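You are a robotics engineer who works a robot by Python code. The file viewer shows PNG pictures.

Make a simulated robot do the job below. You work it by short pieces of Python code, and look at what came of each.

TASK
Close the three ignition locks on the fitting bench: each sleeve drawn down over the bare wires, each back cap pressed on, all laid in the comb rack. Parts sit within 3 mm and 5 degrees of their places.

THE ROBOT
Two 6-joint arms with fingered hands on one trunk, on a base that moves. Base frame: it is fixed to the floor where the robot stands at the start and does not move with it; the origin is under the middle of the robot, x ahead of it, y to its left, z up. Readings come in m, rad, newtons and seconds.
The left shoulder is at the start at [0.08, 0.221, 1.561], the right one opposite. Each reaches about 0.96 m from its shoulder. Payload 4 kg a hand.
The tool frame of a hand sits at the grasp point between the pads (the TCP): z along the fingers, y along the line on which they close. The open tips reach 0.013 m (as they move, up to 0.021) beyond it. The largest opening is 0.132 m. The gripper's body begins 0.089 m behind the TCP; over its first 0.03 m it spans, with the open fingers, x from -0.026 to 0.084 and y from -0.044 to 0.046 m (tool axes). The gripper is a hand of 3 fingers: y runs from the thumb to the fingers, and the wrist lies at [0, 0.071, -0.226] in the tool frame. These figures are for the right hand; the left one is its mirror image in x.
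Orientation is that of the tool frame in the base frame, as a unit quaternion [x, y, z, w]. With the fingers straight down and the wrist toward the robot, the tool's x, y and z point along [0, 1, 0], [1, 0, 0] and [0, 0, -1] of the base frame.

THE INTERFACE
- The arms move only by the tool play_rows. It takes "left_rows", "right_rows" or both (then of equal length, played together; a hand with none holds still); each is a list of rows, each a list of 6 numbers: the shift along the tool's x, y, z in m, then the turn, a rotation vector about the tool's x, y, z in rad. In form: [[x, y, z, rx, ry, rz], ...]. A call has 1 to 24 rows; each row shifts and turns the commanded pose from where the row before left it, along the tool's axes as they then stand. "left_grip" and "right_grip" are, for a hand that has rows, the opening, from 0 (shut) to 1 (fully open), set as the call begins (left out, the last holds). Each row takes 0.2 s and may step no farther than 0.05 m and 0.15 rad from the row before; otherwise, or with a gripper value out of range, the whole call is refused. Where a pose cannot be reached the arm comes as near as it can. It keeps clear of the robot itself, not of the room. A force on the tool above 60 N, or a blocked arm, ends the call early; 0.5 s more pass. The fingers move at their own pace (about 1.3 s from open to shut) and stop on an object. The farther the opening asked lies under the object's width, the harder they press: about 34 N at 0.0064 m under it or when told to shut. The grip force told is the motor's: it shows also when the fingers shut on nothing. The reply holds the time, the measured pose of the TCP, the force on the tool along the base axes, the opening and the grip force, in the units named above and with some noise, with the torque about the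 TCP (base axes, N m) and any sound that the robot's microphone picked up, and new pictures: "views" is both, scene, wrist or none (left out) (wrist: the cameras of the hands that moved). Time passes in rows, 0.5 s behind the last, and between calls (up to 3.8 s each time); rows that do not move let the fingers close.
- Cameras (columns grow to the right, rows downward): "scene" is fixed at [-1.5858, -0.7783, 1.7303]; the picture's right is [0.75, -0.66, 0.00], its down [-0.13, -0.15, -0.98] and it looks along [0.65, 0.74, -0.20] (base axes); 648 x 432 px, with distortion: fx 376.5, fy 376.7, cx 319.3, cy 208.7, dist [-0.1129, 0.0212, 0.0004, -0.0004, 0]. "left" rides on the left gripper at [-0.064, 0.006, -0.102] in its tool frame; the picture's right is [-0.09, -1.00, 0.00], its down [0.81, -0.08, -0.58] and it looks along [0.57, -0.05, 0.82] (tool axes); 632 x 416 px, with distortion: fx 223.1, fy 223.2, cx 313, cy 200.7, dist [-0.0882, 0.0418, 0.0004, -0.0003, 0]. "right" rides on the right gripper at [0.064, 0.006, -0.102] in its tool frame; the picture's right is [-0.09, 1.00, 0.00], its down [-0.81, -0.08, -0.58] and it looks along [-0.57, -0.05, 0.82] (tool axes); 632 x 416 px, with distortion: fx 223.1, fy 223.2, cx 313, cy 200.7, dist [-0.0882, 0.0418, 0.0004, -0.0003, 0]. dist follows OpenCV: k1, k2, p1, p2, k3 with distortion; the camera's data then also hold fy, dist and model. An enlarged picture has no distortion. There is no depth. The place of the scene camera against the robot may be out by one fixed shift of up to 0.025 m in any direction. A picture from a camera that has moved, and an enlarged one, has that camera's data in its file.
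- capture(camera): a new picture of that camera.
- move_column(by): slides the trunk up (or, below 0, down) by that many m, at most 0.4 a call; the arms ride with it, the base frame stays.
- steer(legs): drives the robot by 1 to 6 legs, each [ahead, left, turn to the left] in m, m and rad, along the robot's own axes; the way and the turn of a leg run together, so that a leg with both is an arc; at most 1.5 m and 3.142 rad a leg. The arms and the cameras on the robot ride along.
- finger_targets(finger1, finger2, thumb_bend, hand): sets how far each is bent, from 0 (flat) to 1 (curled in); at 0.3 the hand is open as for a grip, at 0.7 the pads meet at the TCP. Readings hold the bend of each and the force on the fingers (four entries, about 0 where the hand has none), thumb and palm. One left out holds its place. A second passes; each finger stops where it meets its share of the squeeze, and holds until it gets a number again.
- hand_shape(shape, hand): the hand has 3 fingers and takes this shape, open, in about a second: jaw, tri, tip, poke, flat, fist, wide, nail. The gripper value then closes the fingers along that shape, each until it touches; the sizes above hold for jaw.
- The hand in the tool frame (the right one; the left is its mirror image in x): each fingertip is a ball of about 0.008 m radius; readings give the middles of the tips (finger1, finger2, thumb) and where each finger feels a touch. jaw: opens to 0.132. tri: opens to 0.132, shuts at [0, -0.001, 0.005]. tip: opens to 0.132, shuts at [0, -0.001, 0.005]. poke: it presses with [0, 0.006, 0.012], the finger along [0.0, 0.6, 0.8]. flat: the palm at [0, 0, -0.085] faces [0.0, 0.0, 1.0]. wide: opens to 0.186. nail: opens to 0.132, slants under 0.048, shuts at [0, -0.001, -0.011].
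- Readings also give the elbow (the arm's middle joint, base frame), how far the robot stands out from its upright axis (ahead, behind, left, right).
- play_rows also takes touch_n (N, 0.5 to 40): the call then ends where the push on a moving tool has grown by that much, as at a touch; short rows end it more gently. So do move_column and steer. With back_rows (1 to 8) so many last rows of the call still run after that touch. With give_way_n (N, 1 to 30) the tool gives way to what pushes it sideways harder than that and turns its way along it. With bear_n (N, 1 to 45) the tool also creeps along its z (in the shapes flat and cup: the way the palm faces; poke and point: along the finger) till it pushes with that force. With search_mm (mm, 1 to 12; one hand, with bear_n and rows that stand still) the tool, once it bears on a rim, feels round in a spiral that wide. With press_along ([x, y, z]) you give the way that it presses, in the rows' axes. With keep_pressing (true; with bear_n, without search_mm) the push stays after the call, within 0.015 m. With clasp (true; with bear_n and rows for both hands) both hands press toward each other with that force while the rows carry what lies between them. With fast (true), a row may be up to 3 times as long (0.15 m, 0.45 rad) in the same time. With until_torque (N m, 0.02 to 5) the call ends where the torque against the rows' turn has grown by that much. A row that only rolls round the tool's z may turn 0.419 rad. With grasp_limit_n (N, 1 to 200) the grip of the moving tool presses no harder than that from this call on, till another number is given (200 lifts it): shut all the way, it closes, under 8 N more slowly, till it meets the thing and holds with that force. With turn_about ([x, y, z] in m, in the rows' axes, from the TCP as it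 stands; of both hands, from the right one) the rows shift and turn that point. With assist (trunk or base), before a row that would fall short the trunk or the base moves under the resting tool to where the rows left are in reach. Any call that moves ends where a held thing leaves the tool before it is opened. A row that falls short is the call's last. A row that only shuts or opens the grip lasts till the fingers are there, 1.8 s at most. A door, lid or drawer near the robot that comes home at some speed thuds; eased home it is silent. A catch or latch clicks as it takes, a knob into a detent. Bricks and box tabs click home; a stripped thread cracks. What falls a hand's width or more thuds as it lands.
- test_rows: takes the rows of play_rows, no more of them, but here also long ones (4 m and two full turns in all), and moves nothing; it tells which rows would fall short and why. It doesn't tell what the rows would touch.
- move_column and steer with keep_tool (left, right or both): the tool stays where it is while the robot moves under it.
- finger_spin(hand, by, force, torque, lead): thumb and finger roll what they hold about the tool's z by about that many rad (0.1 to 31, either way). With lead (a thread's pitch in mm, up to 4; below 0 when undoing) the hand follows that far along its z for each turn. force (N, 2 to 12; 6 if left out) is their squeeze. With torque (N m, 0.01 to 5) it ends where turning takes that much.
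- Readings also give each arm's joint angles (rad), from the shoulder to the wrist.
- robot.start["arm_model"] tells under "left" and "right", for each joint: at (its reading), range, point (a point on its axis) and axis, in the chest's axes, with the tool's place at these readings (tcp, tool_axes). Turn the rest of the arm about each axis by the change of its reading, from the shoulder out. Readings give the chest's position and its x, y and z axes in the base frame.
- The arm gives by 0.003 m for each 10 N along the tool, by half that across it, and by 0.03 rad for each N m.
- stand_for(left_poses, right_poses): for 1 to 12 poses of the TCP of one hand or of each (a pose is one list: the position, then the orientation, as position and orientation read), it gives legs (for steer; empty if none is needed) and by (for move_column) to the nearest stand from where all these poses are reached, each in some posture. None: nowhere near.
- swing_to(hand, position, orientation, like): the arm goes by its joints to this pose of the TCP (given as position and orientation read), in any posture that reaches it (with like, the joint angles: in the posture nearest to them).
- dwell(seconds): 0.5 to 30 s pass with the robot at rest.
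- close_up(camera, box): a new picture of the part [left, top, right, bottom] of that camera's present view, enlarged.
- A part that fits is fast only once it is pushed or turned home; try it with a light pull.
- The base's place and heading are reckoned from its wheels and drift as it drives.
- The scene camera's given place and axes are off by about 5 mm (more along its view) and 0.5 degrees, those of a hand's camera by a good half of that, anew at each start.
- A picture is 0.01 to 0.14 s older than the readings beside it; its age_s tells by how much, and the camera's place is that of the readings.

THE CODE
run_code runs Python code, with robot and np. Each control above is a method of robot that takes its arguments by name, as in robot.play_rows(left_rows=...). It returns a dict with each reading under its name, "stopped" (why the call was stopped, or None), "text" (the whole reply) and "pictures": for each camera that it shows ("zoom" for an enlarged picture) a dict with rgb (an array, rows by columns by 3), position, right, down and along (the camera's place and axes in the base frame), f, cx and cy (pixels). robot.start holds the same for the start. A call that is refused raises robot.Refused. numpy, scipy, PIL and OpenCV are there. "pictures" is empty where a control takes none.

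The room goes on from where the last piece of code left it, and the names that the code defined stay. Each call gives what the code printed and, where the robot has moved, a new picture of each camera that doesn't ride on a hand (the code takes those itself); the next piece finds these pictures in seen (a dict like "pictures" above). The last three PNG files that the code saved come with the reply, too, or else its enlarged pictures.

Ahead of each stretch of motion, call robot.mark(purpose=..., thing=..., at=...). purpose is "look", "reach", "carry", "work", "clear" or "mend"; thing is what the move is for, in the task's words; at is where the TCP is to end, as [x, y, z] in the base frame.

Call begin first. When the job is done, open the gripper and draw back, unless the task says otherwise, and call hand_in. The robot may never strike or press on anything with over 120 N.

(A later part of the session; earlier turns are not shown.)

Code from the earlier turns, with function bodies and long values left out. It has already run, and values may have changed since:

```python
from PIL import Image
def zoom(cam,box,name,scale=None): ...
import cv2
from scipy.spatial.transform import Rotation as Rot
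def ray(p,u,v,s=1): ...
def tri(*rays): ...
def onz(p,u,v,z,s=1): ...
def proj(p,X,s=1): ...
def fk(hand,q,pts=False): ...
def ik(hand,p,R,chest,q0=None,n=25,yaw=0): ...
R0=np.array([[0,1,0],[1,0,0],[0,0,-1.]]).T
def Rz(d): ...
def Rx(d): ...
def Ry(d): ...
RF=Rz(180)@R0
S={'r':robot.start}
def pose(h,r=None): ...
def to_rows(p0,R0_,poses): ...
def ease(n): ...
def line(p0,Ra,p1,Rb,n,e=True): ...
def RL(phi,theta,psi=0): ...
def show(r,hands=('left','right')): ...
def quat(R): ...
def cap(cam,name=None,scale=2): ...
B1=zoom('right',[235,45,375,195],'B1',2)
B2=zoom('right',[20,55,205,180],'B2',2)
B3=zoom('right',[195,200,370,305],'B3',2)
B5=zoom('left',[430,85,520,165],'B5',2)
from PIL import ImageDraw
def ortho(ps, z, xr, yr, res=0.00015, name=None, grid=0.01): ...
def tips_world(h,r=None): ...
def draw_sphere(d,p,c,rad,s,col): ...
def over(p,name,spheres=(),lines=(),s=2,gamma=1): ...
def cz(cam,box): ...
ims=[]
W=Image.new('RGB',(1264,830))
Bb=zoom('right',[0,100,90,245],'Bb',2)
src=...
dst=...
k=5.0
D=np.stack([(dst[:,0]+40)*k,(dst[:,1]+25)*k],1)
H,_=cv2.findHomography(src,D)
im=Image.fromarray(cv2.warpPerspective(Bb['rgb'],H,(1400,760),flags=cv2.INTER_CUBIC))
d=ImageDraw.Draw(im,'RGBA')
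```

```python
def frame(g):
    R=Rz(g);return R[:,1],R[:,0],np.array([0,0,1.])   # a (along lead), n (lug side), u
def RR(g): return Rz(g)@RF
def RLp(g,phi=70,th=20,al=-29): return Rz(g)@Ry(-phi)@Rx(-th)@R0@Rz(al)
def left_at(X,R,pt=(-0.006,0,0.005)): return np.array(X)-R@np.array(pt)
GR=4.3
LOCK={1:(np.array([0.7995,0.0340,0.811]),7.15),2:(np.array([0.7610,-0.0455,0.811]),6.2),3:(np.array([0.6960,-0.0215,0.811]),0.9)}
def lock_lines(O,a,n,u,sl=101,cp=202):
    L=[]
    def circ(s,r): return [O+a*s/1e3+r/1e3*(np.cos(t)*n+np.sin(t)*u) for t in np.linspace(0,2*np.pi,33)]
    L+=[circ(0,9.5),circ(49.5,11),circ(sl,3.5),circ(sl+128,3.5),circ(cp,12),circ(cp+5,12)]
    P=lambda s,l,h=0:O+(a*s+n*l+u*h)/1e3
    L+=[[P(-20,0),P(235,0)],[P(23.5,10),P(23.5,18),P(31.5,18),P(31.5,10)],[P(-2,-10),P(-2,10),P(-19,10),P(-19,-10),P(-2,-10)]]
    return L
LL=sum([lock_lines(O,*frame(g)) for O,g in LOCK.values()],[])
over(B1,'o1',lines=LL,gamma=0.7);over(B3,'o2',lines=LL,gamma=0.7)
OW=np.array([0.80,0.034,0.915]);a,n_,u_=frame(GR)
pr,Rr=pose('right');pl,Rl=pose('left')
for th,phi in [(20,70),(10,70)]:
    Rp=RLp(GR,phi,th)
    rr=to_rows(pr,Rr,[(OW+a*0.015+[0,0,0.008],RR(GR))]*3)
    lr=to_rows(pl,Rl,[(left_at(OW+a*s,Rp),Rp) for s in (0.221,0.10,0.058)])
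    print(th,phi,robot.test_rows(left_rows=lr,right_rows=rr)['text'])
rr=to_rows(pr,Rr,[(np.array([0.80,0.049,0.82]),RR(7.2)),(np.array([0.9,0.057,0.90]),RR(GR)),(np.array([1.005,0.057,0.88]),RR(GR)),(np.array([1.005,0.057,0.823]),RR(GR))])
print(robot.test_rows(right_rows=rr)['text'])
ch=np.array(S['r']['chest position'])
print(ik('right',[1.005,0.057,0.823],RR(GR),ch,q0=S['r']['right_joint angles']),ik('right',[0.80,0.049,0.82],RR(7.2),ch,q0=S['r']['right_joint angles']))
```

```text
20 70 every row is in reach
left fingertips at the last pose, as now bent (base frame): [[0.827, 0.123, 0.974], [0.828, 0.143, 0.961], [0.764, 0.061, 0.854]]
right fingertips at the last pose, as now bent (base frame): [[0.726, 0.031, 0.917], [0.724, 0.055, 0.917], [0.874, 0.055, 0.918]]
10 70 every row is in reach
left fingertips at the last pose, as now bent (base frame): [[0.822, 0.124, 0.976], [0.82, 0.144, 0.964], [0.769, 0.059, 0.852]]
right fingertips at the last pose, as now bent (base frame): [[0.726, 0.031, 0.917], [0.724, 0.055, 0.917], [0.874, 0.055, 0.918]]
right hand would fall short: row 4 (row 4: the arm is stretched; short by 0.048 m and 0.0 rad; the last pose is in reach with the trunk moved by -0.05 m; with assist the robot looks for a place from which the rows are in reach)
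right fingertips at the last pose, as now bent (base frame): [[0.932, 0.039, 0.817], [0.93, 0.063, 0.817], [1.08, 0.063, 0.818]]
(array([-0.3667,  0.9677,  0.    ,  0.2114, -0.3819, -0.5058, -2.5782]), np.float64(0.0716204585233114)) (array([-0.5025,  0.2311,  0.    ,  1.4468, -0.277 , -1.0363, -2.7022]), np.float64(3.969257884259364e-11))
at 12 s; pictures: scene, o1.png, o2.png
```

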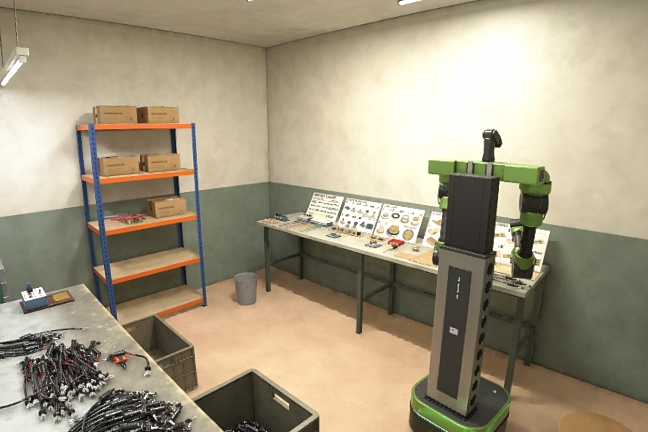

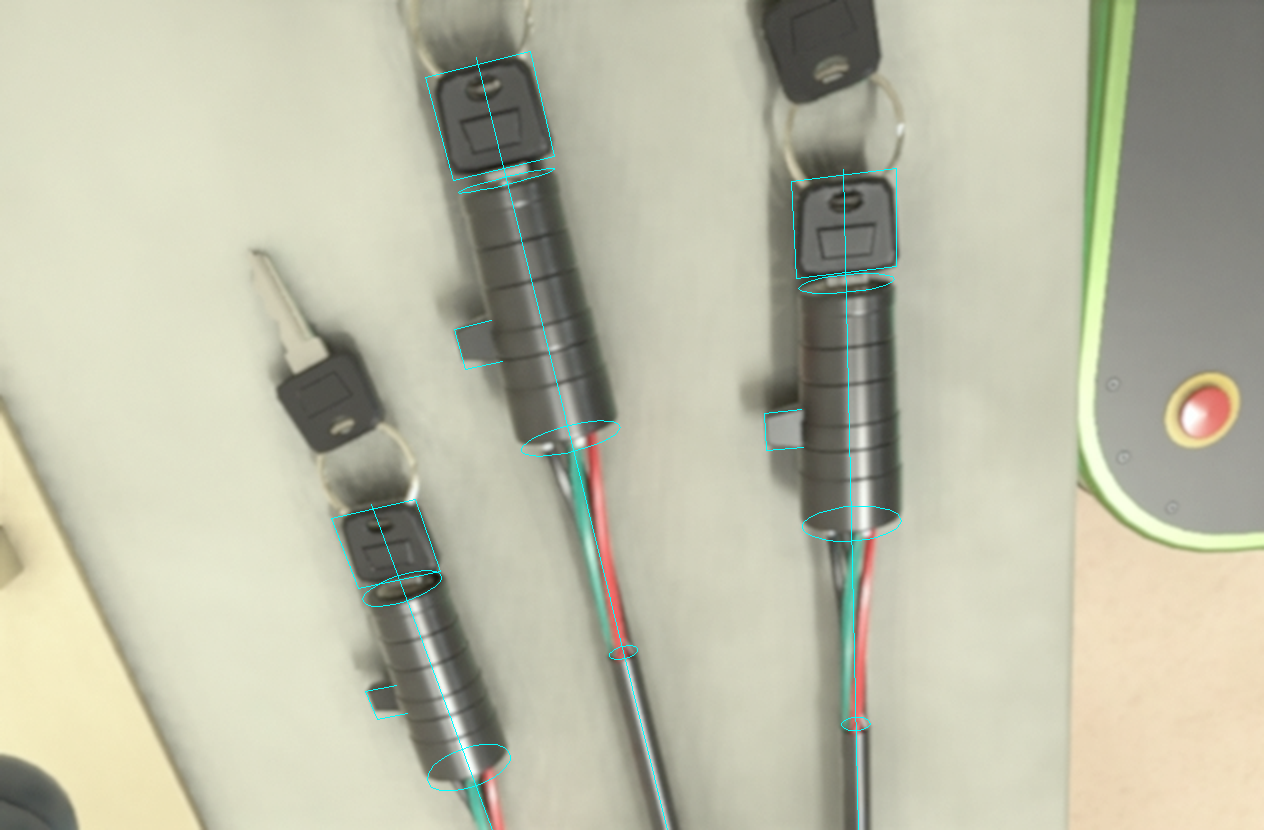

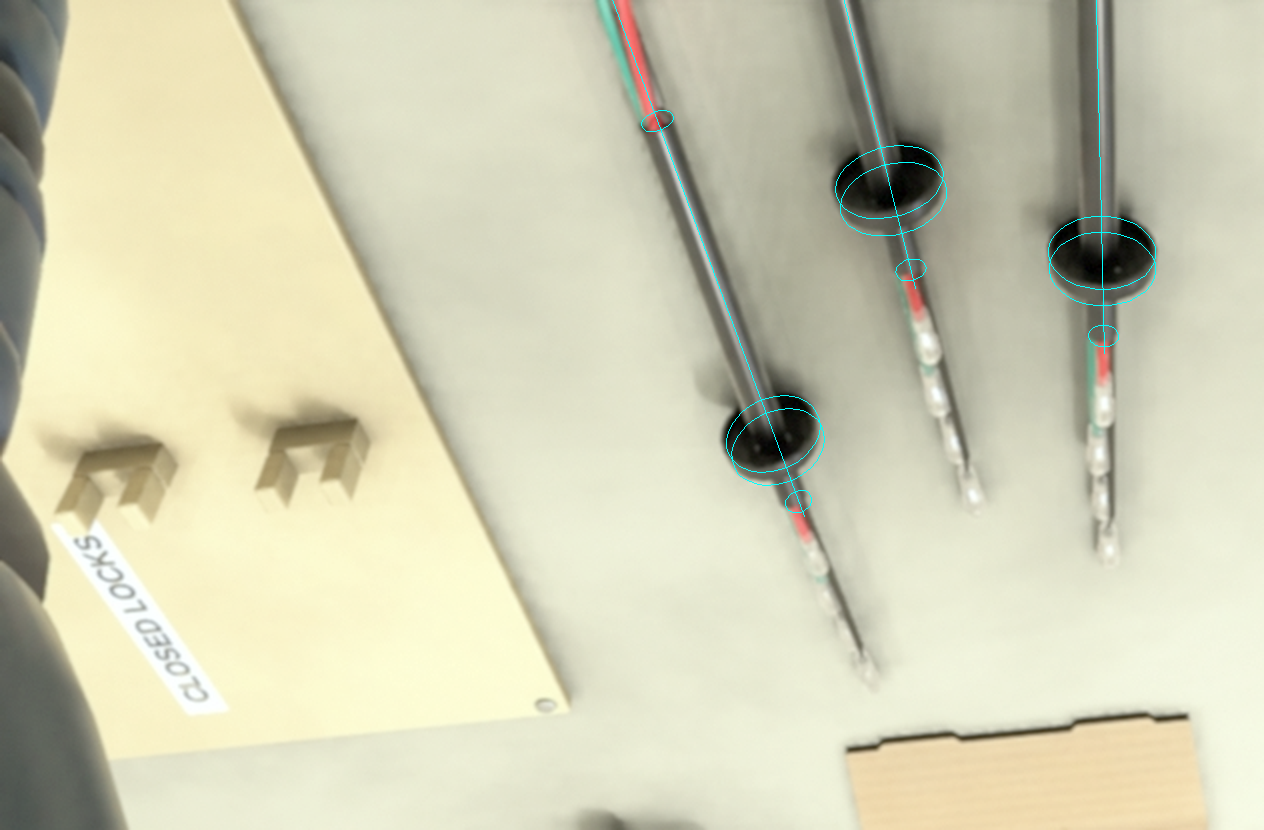

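```python
def nrows(p0,Ra,p1,Rb,v=0.018,w=0.09,nmin=2):
    return int(min(24,max(nmin,np.ceil(np.linalg.norm(np.array(p1)-p0)/v),np.ceil(Rot.from_matrix(Rb@Ra.T).magnitude()/w))))
def go(left=None,right=None,n=None,still=0,e=True,test=False,v=0.018,**kw):
    T={h:t for h,t in (('left',left),('right',right)) if t is not None}
    if n is None: n=max(nrows(*pose(h),*t,v=v) for h,t in T.items())
    args={h+'_rows':to_rows(*pose(h),line(*pose(h),*t,n,e))+[[0.]*6]*still for h,t in T.items()}
    if test:
        tx=robot.test_rows(**args)['text'];print(tx);return 'would fall short' not in tx
    r=robot.play_rows(**args,**kw);show(r);return r
ch2=ch+[0,0,-0.11]
print(ik('right',[1.005,0.057,0.823],RR(GR),ch2,q0=S['r']['right_joint angles']),ik('right',[0.696,-0.007,0.82],RR(0.9),ch2,q0=S['r']['right_joint angles']))
Rp=RLp(GR,70,15)
for s,b in [(0.221,0.05),(0.221,0),(0.058,0)]:
    print(ik('left',left_at(OW+a*s,Rp)-Rp[:,2]*b,Rp,ch2,q0=S['r']['left_joint angles']))
O1,g1=LOCK[1];a1,n1,_=frame(g1)
pR=O1+a1*0.0145;pR[2]=0.9707
pL=left_at(OW+a*0.221,Rp)-Rp[:,2]*0.055+[0,0,0.11]
print(pR,pL)
ok=go(left=(pL,Rp),right=(pR,RR(g1)),test=True)
```

```text
(array([-0.3675,  0.8962,  0.    ,  0.6666, -0.237 , -0.9037, -2.7657]), np.float64(4.3557366745701046e-15)) (array([-0.5249, -0.0125,  0.    ,  2.0759, -0.3201, -1.4418, -2.6936]), np.float64(9.360949437765709e-13))
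(array([ 0.3762, -0.2799,  0.    ,  2.3742,  0.656 , -1.7264,  0.0125]), np.float64(1.6669481964557392e-11))
(array([ 0.2867, -0.1846,  0.    ,  2.2411,  0.6175, -1.6495,  0.0533]), np.float64(2.7890397602341356e-10))
(array([-0.2727, -0.153 ,  0.    ,  2.2119,  0.3345, -1.4221,  0.4919]), np.float64(1.793726435337782e-11))
[0.7977 0.0484 0.9707] [0.7279 0.2709 1.0416]
every row is in reach
left fingertips at the last pose, as now bent (base frame): [[0.761, 0.296, 1.103], [0.761, 0.317, 1.091], [0.703, 0.233, 0.981]]
right fingertips at the last pose, as now bent (base frame): [[0.726, 0.027, 0.965], [0.723, 0.051, 0.965], [0.872, 0.058, 0.966]]
at 12 s; pictures: scene
```

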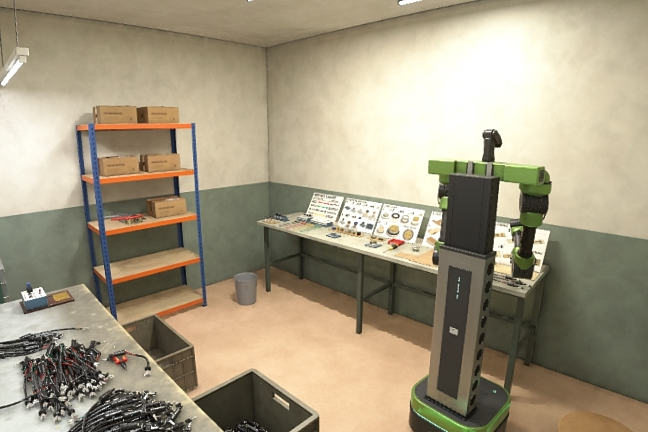

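```python
robot.mark(purpose='reach',thing='far ignition lock',at=[float(pR[0]),float(pR[1]),0.861])
r=go(left=(pL,Rp),right=(pR,RR(g1)),n=7,left_grip=0.30,right_grip=0.29)
C0=zoom('right',[30,100,260,250],'C0',2);S['C0']=r
r=robot.move_column(by=-0.11);show(r)
for h in ('left','right'): print(r[h+'_bend'],r[h+'_fingertips'])
S['C']=r
C_r=cap('right');C_l=cap('left','left')
C1=cz('right',[215,110,415,290])
over(C1,'o1',lines=LL,spheres=[(c,0.008) for c in tips_world('right')],gamma=0.7)
over(C_r,'right')
```

```text
t 14.6 stopped: None
  left [0.7268 0.2715 1.0401] F [-0.6, 0.4, 0.0] T [-0.05, 0.02, 0.01] gap 0.0381 grip 0.1 q [0.393, -0.298, 0.0, 2.396, 0.667, -1.738, -0.003]
  right [0.7976 0.0477 0.968 ] F [0.2, -1.0, 0.4] T [0.0, 0.0, -0.01] gap 0.0379 grip 0.0 q [-0.501, 0.297, 0.0, 1.808, -0.237, -1.445, -2.812]
  | left joints allow a turn about the tool's z of: [2.793, -1.571] | right joints allow a turn about the tool's z of: [1.222, -0.175]
C0 (415, 632, 3) {'position': array([ 0.7998, -0.0176,  1.0691]), 'right': array([-0.9995, -0.0328,  0.0018]), 'down': array([-0.0257,  0.8152,  0.5786]), 'along': array([-0.0205,  0.5782, -0.8156]), 'f': 591.1, 'cx': 771.9, 'cy': 279.2, 'age_s': 0.037}
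t 16.5 stopped: None
  left [0.728  0.2721 0.9307] F [0.7, -0.7, 0.4] T [-0.02, 0.03, 0.01] gap 0.0397 grip 0.1 q [0.394, -0.3, 0.0, 2.391, 0.665, -1.735, -0.009]
  right [0.7969 0.0474 0.8595] F [-0.1, -0.7, -0.5] T [0.0, -0.03, 0.0] gap 0.0379 grip 0.1 q [-0.503, 0.295, 0.0, 1.806, -0.237, -1.44, -2.812]
[0.58, 0.58, 0.58] [[-0.012, 0.0285, 0.0043], [0.012, 0.0278, 0.0047], [-0.0001, -0.0279, 0.0042]]
[0.58, 0.58, 0.59] [[0.0122, 0.0275, 0.0056], [-0.0117, 0.0278, 0.005], [0.0, -0.0285, 0.0044]]
at 17 s; pictures: scene, left.png, o1.png, right.png
```

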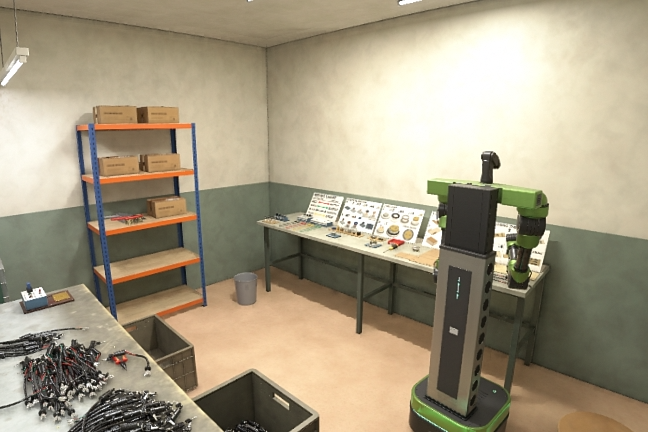

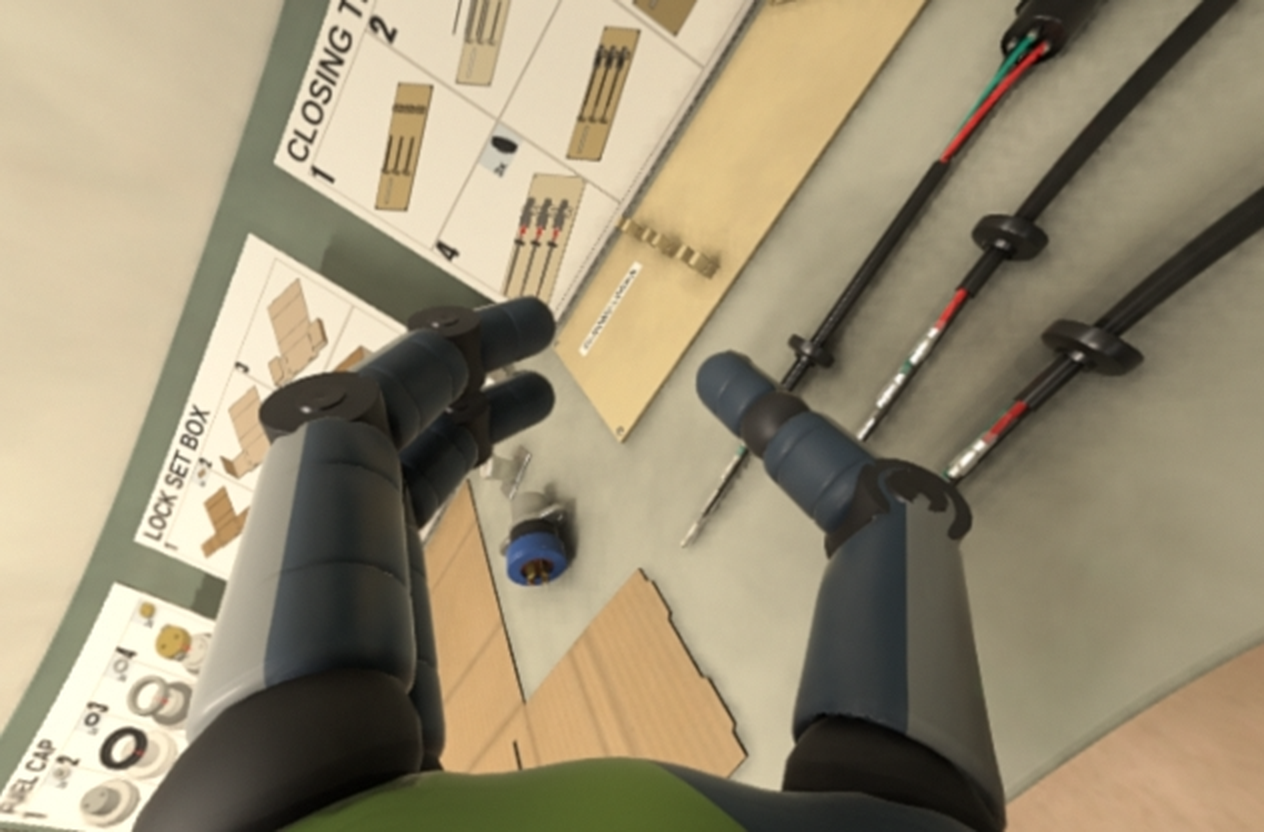

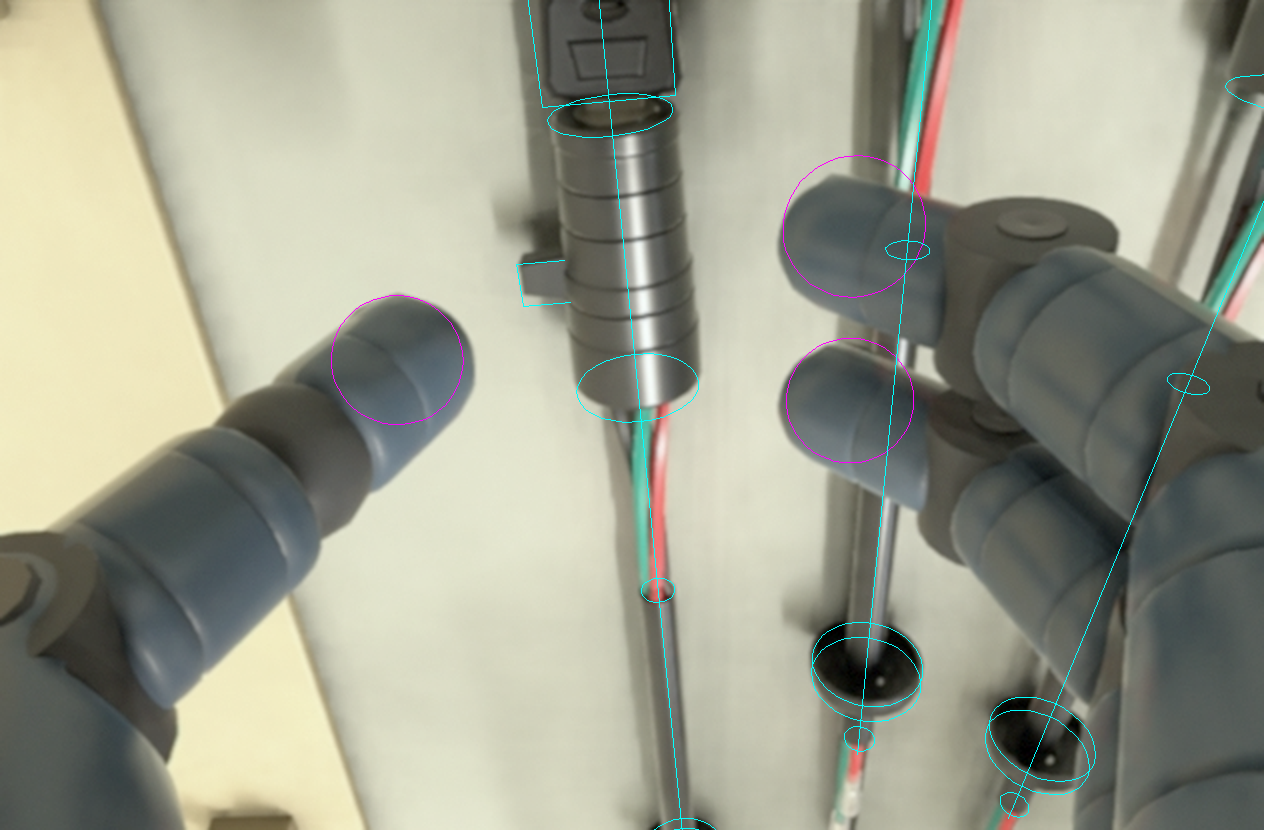

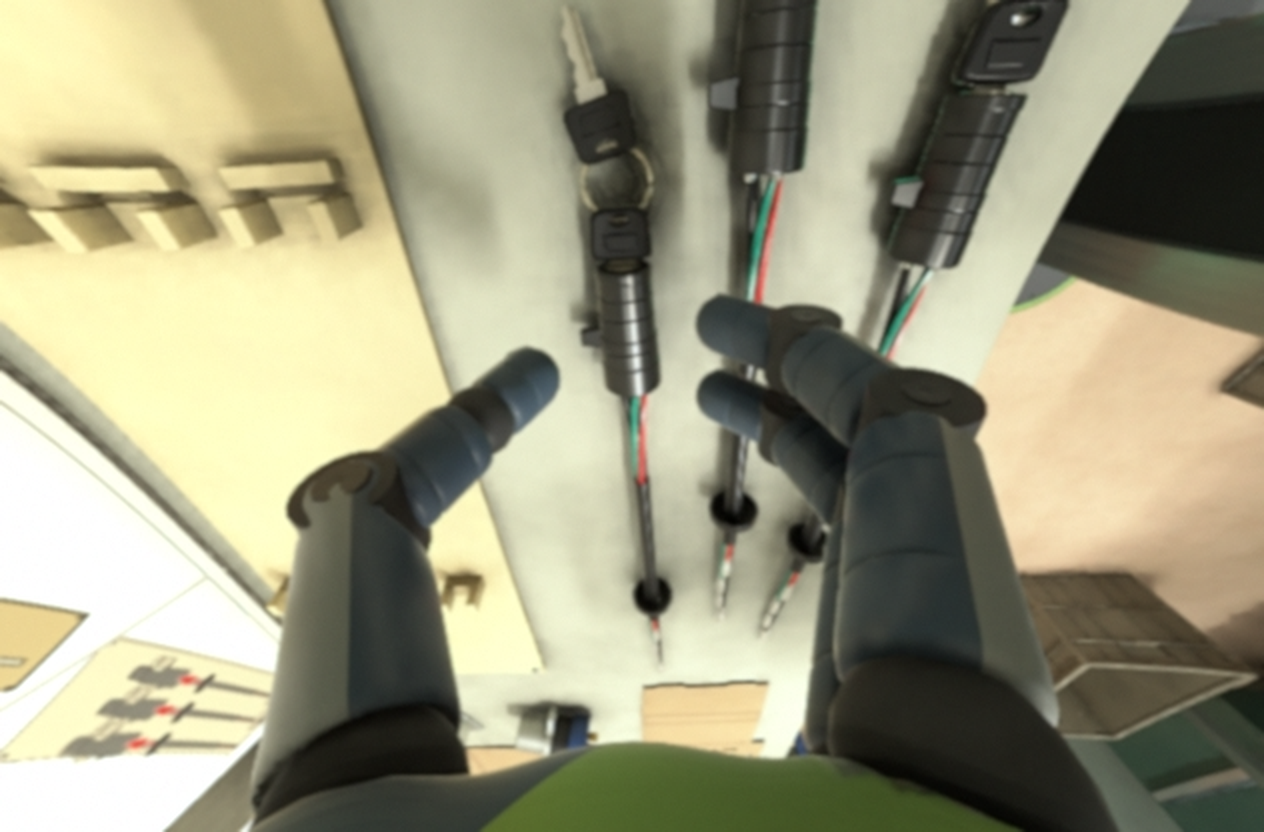

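```python
def on_tool_x(p,h,u,v,x,s=2,r=None):
    pt,R=pose(h,r);o,d=ray(p,u,v,s);o=R.T@(o-pt);d=R.T@d;return o+d*(x-o[0])/d[0]
print('f1 DIP',on_tool_x(C_r,'right',808,318,0.021),'PIP',on_tool_x(C_r,'right',930,393,0.023),'PIP outer',on_tool_x(C_r,'right',985,405,0.023))
print('th IP',on_tool_x(C_r,'right',345,482,0.011),'mid',on_tool_x(C_r,'right',484,415,0.0))
C2=zoom('right',[270,70,350,140],'C2',2)
C3=zoom('right',[430,0,540,140],'C3',2)
C4=zoom('left',[440,0,580,100],'C4',2)
C5=cz('right',[0,60,200,140]);C6=cz('right',[200,270,400,340]);C7=cz('left',[295,90,385,150]);C8=cz('left',[380,90,590,230])
```

```text
f1 DIP [ 0.021   0.0397 -0.0164] PIP [ 0.023   0.0471 -0.0484] PIP outer [ 0.023   0.0529 -0.0522]
th IP [ 0.011  -0.0505 -0.0461] mid [ 0.     -0.0362 -0.0129]
C2 (415, 632, 3) {'position': array([ 0.7996, -0.0162,  0.9608]), 'right': array([-0.9995, -0.0327,  0.0021]), 'down': array([-0.0254,  0.8142,  0.58  ]), 'along': array([-0.0207,  0.5797, -0.8146]), 'f': 1258.9, 'cx': 333.3, 'cy': 759.3, 'age_s': 0.043}
C3 (415, 632, 3) {'position': array([ 0.7996, -0.0162,  0.9608]), 'right': array([-0.9995, -0.0327,  0.0021]), 'down': array([-0.0254,  0.8142,  0.58  ]), 'along': array([-0.0207,  0.5797, -0.8146]), 'f': 624.7, 'cx': -185.7, 'cy': 589.4, 'age_s': 0.043}
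C4 (415, 632, 3) {'position': array([0.6366, 0.2399, 1.0044]), 'right': array([-0.3831, -0.5733, -0.7243]), 'down': array([-0.5719,  0.763 , -0.3014]), 'along': array([ 0.7254,  0.2989, -0.6201]), 'f': 868.0, 'cx': -475.4, 'cy': 818.4, 'age_s': 0.022}
at 17 s; pictures: C2.png, C3.png, C4.png
```

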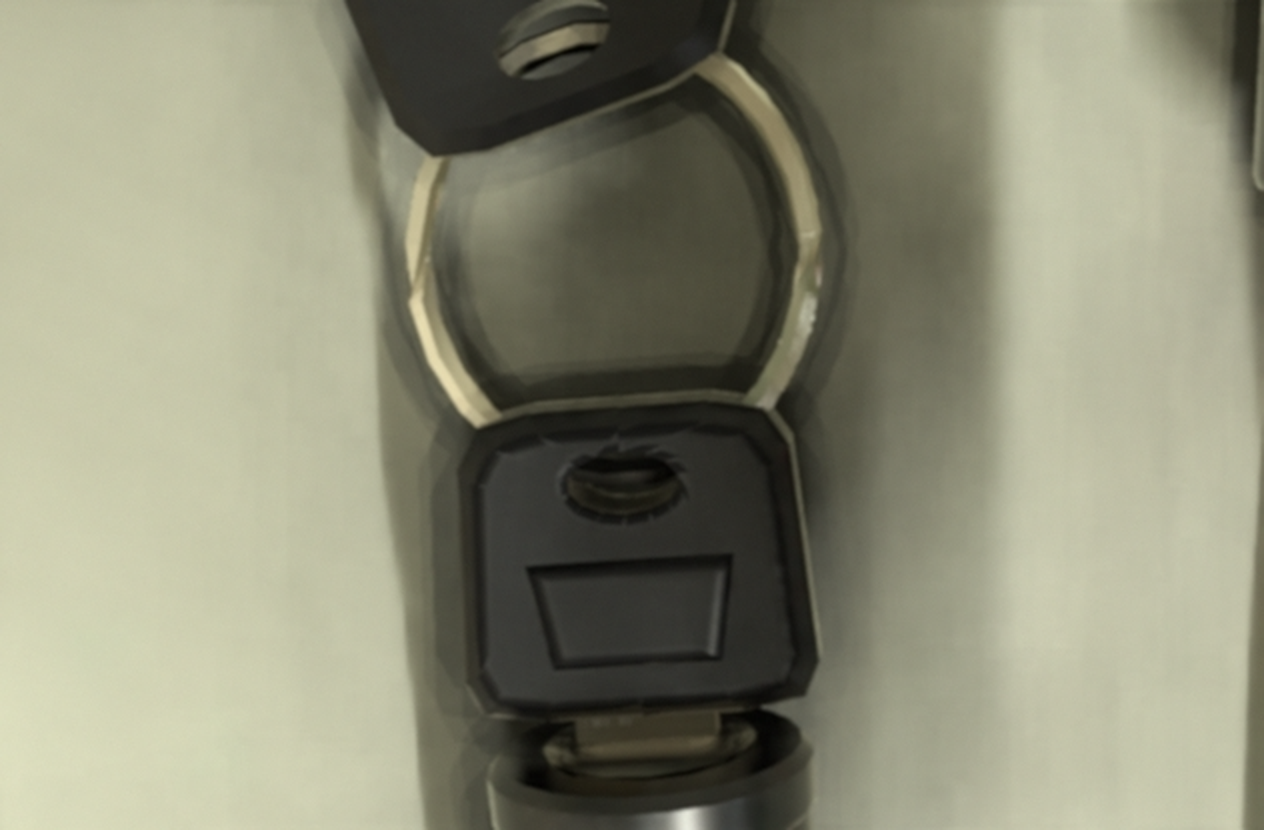

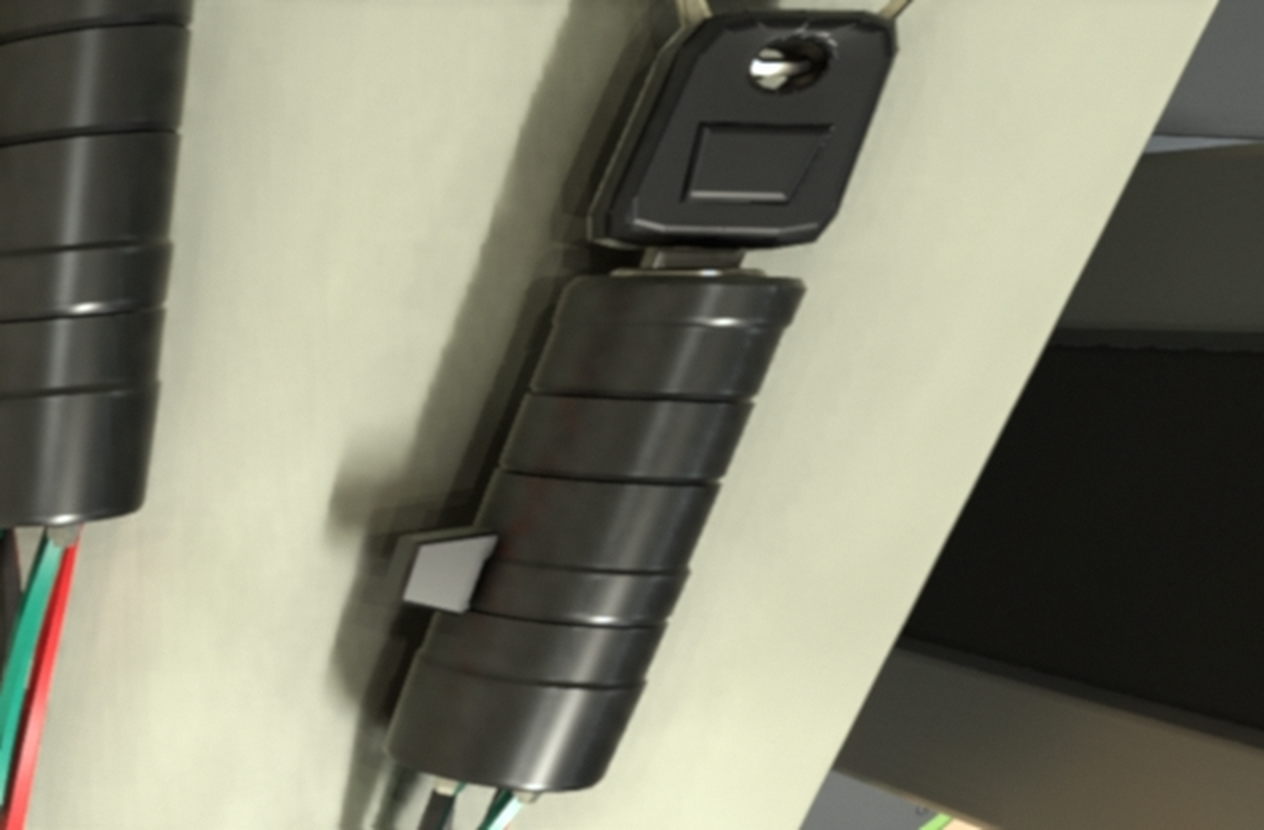

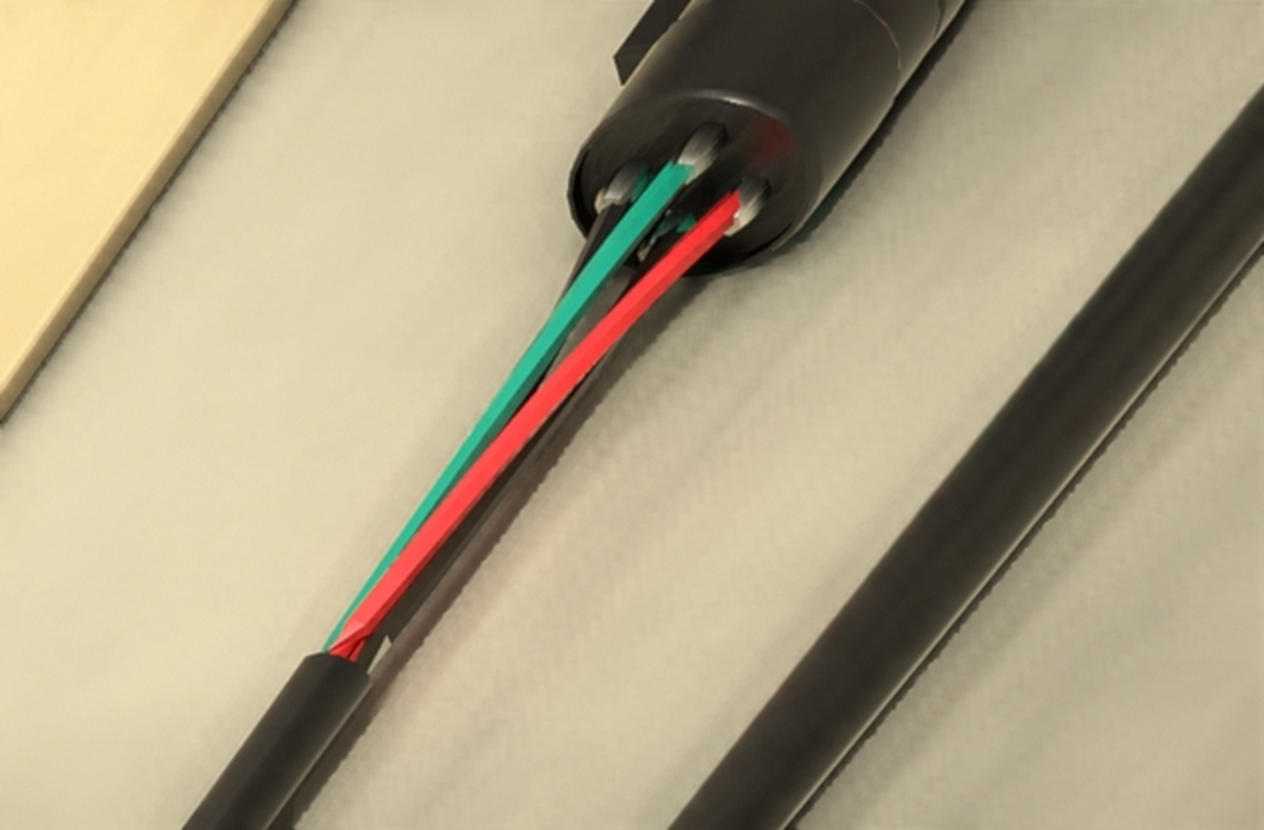

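```python
def rel(i,X):
    O,g=LOCK[i];return (np.array(frame(g))@(X-O)*1e3).round(1)
for nm,i,ob in [('lug3 front',3,[(B1,767,412),(C3,421,545)]),('lug3 rear',3,[(B1,769,445),(C3,403,603)]),
  ('lug3 root f',3,[(B1,802,406),(C3,497,535)]),('lug3 root r',3,[(B1,803,446),(C3,466,611)]),
  ('k3 a',3,[(B1,817,228),(C3,702,122)]),('k3 b',3,[(B1,876,223),(C3,835,125)]),('k3 c',3,[(B1,822,257),(C3,682,201)]),('k3 d',3,[(B1,871,253),(C3,789,201)]),
  ('lug1 front',1,[(B1,368,687),(C1,520,265)]),('lug1 rear',1,[(B1,375,711),(C1,526,297),(C4,614,57)]),
  ('k1 a',1,[(B1,363,550),(C2,528,568)]),('k1 b',1,[(B1,410,540),(C2,733,555)]),('k1 c',1,[(B1,372,570),(C2,555,668)]),('k1 d',1,[(B1,412,562),(C2,721,658)]),
  ('sl1 front',1,[(B3,657,121),(C4,344,664),(C1,657,592)])]:
    X,e=tri(*[ray(p,u,v,2) for p,u,v in ob]);print(nm,X,rel(i,X),e)
over(C4,'o1',lines=LL,gamma=0.7);over(C8,'o2',lines=LL,gamma=0.7);over(C3,'o3',lines=LL,gamma=0.7)
```

```text
lug3 front [0.7129 0.0029 0.8105] [24.1 17.2 -0.5] [0.0007, 0.0007]
lug3 rear [0.7129 0.009  0.8116] [30.3 17.4  0.6] [0.0002, 0.0002]
lug3 root f [0.7055 0.0018 0.8114] [23.2  9.9  0.4] [0.0004, 0.0004]
lug3 root r [0.7057 0.0097 0.8117] [31.1 10.1  0.7] [0.0, 0.0]
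k3 a [ 0.7017 -0.032   0.8118] [-10.6   5.5   0.8] [0.0001, 0.0001]
k3 b [ 0.6904 -0.032   0.8132] [-10.4  -5.8   2.2] [0.0001, 0.0001]
k3 c [ 0.7007 -0.0266  0.8119] [-5.1  4.6  0.9] [0.0004, 0.0004]
k3 d [ 0.6912 -0.0267  0.8128] [-5.1 -4.9  1.8] [0.0002, 0.0002]
lug1 front [0.8137 0.0588 0.8113] [22.9 17.2  0.3] [0.0006, 0.0006]
lug1 rear [0.8122 0.0642 0.8121] [28.4 16.4  1.1] [0.0009, 0.0009, 0.0017]
k1 a [0.8058 0.0232 0.8131] [-11.5   4.9   2.1] [0.0002, 0.0002]
k1 b [0.7943 0.0216 0.8144] [-11.7  -6.7   3.4] [0.0001, 0.0001]
k1 c [0.8043 0.0278 0.8149] [-6.8  4.   3.9] [0.0002, 0.0002]
k1 d [0.7948 0.0268 0.8149] [-6.5 -5.5  3.9] [0.0003, 0.0003]
sl1 front [0.7861 0.1325 0.8124] [99.4 -1.   1.4] [0.0007, 0.002, 0.0013]
at 17 s; pictures: o1.png, o2.png, o3.png
```

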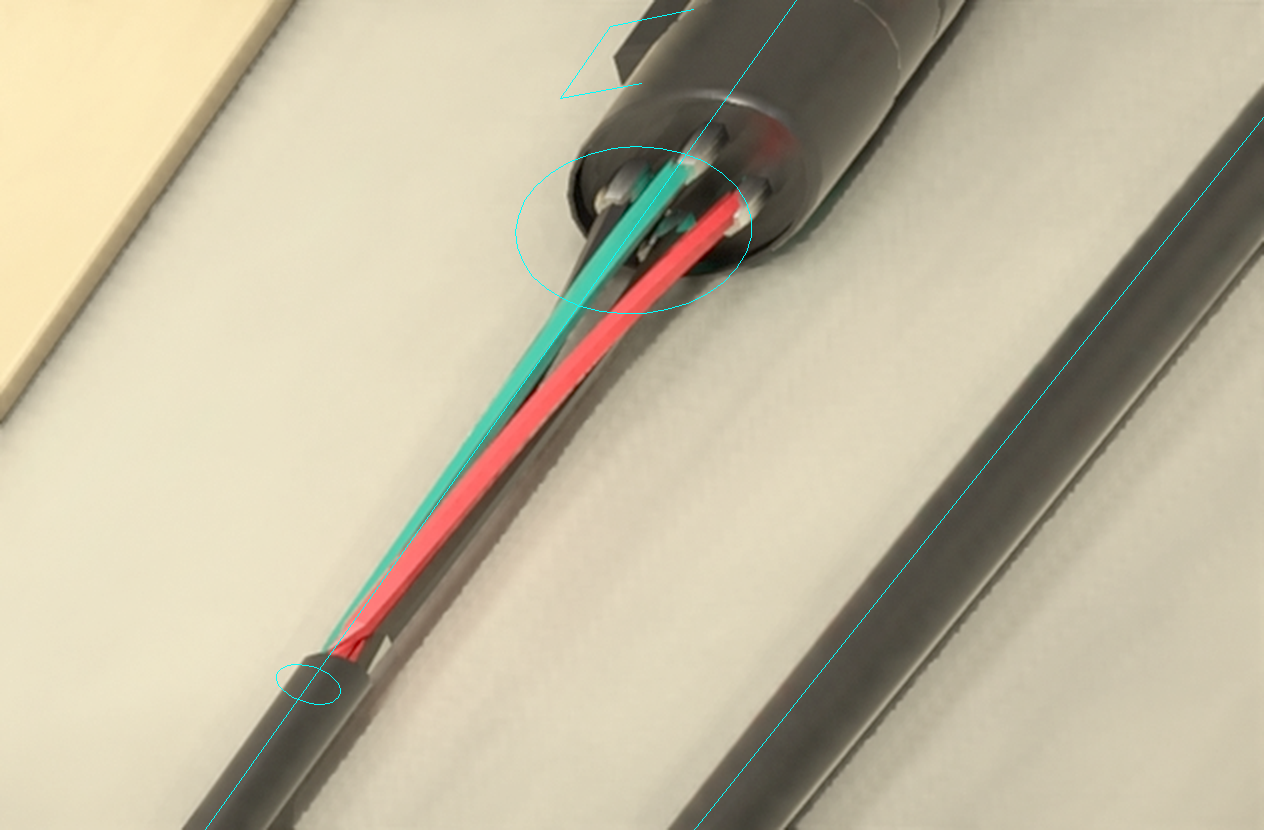

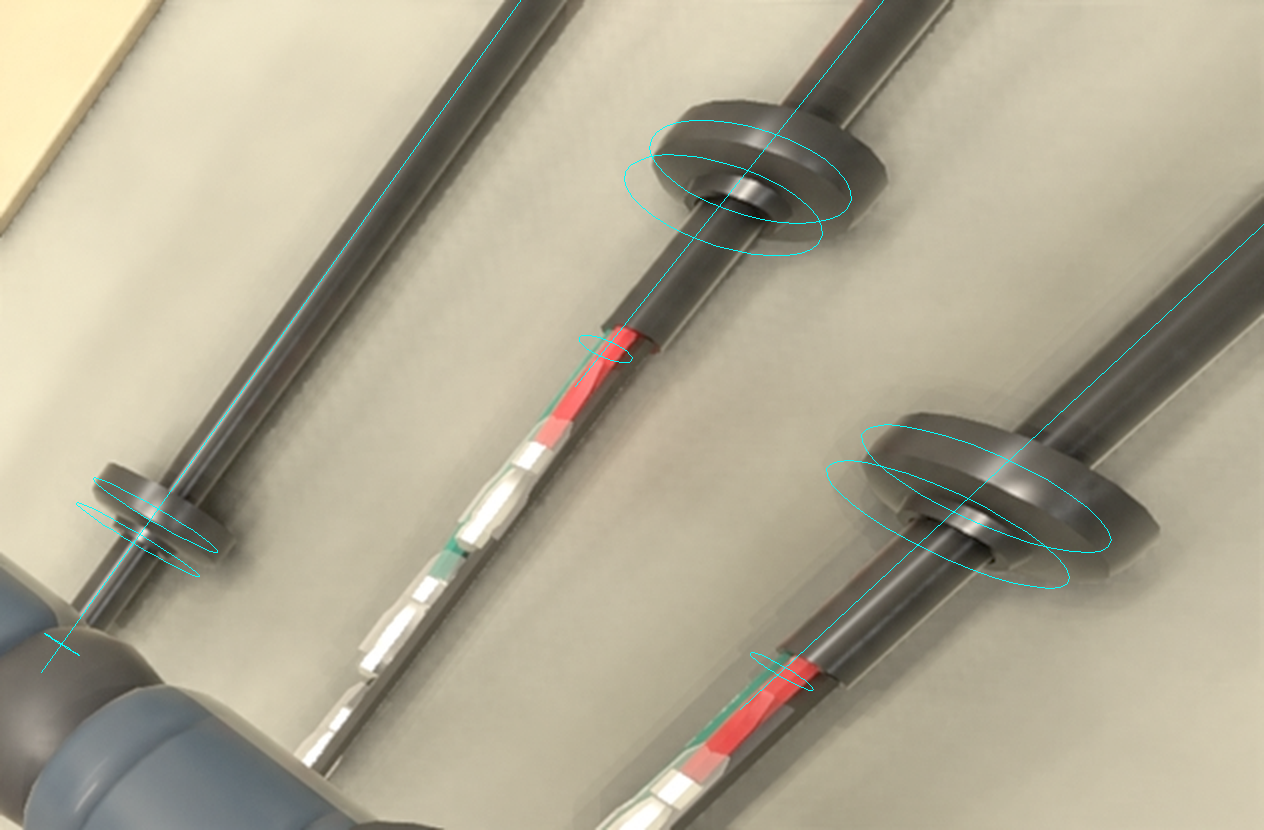

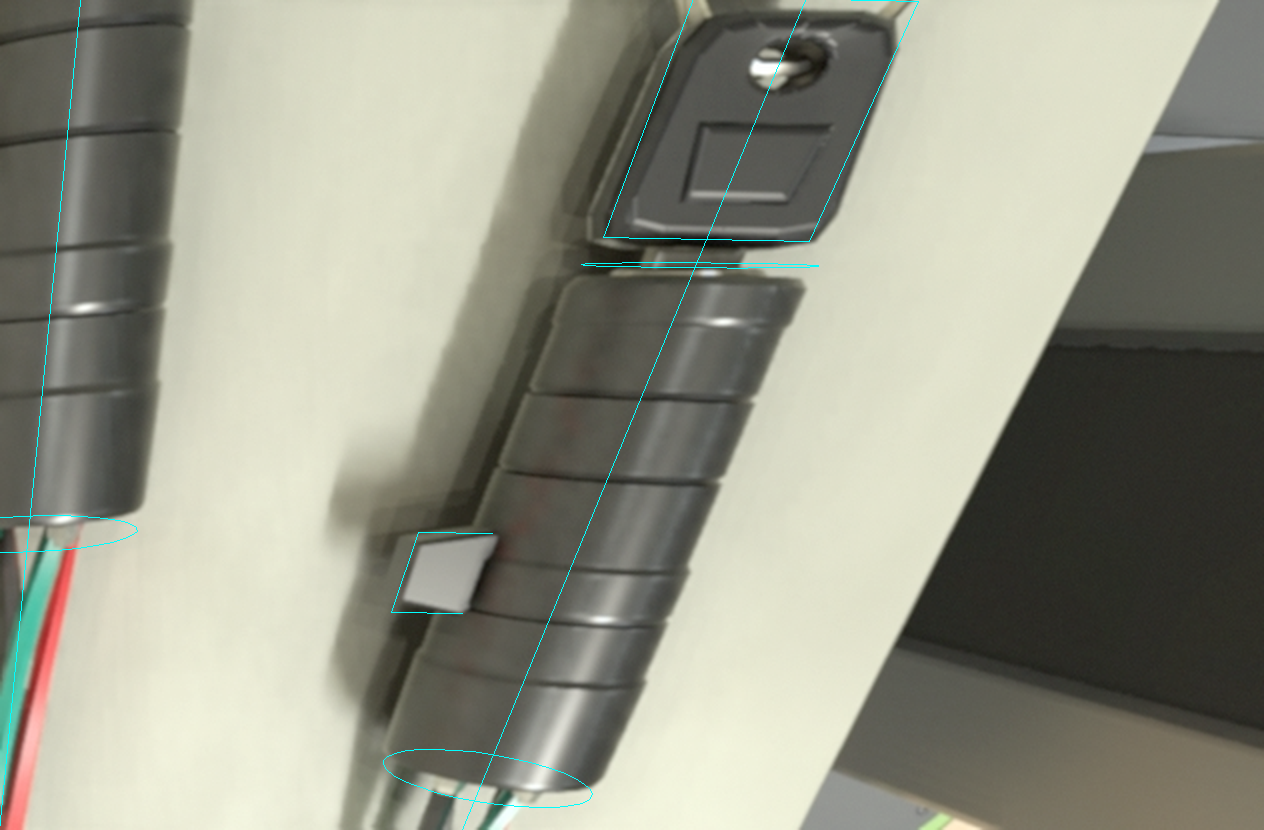

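```python
over(C5,'o1');over(C6,'o2');over(C7,'o3')
```

```text
at 17 s; pictures: o1.png, o2.png, o3.png
```

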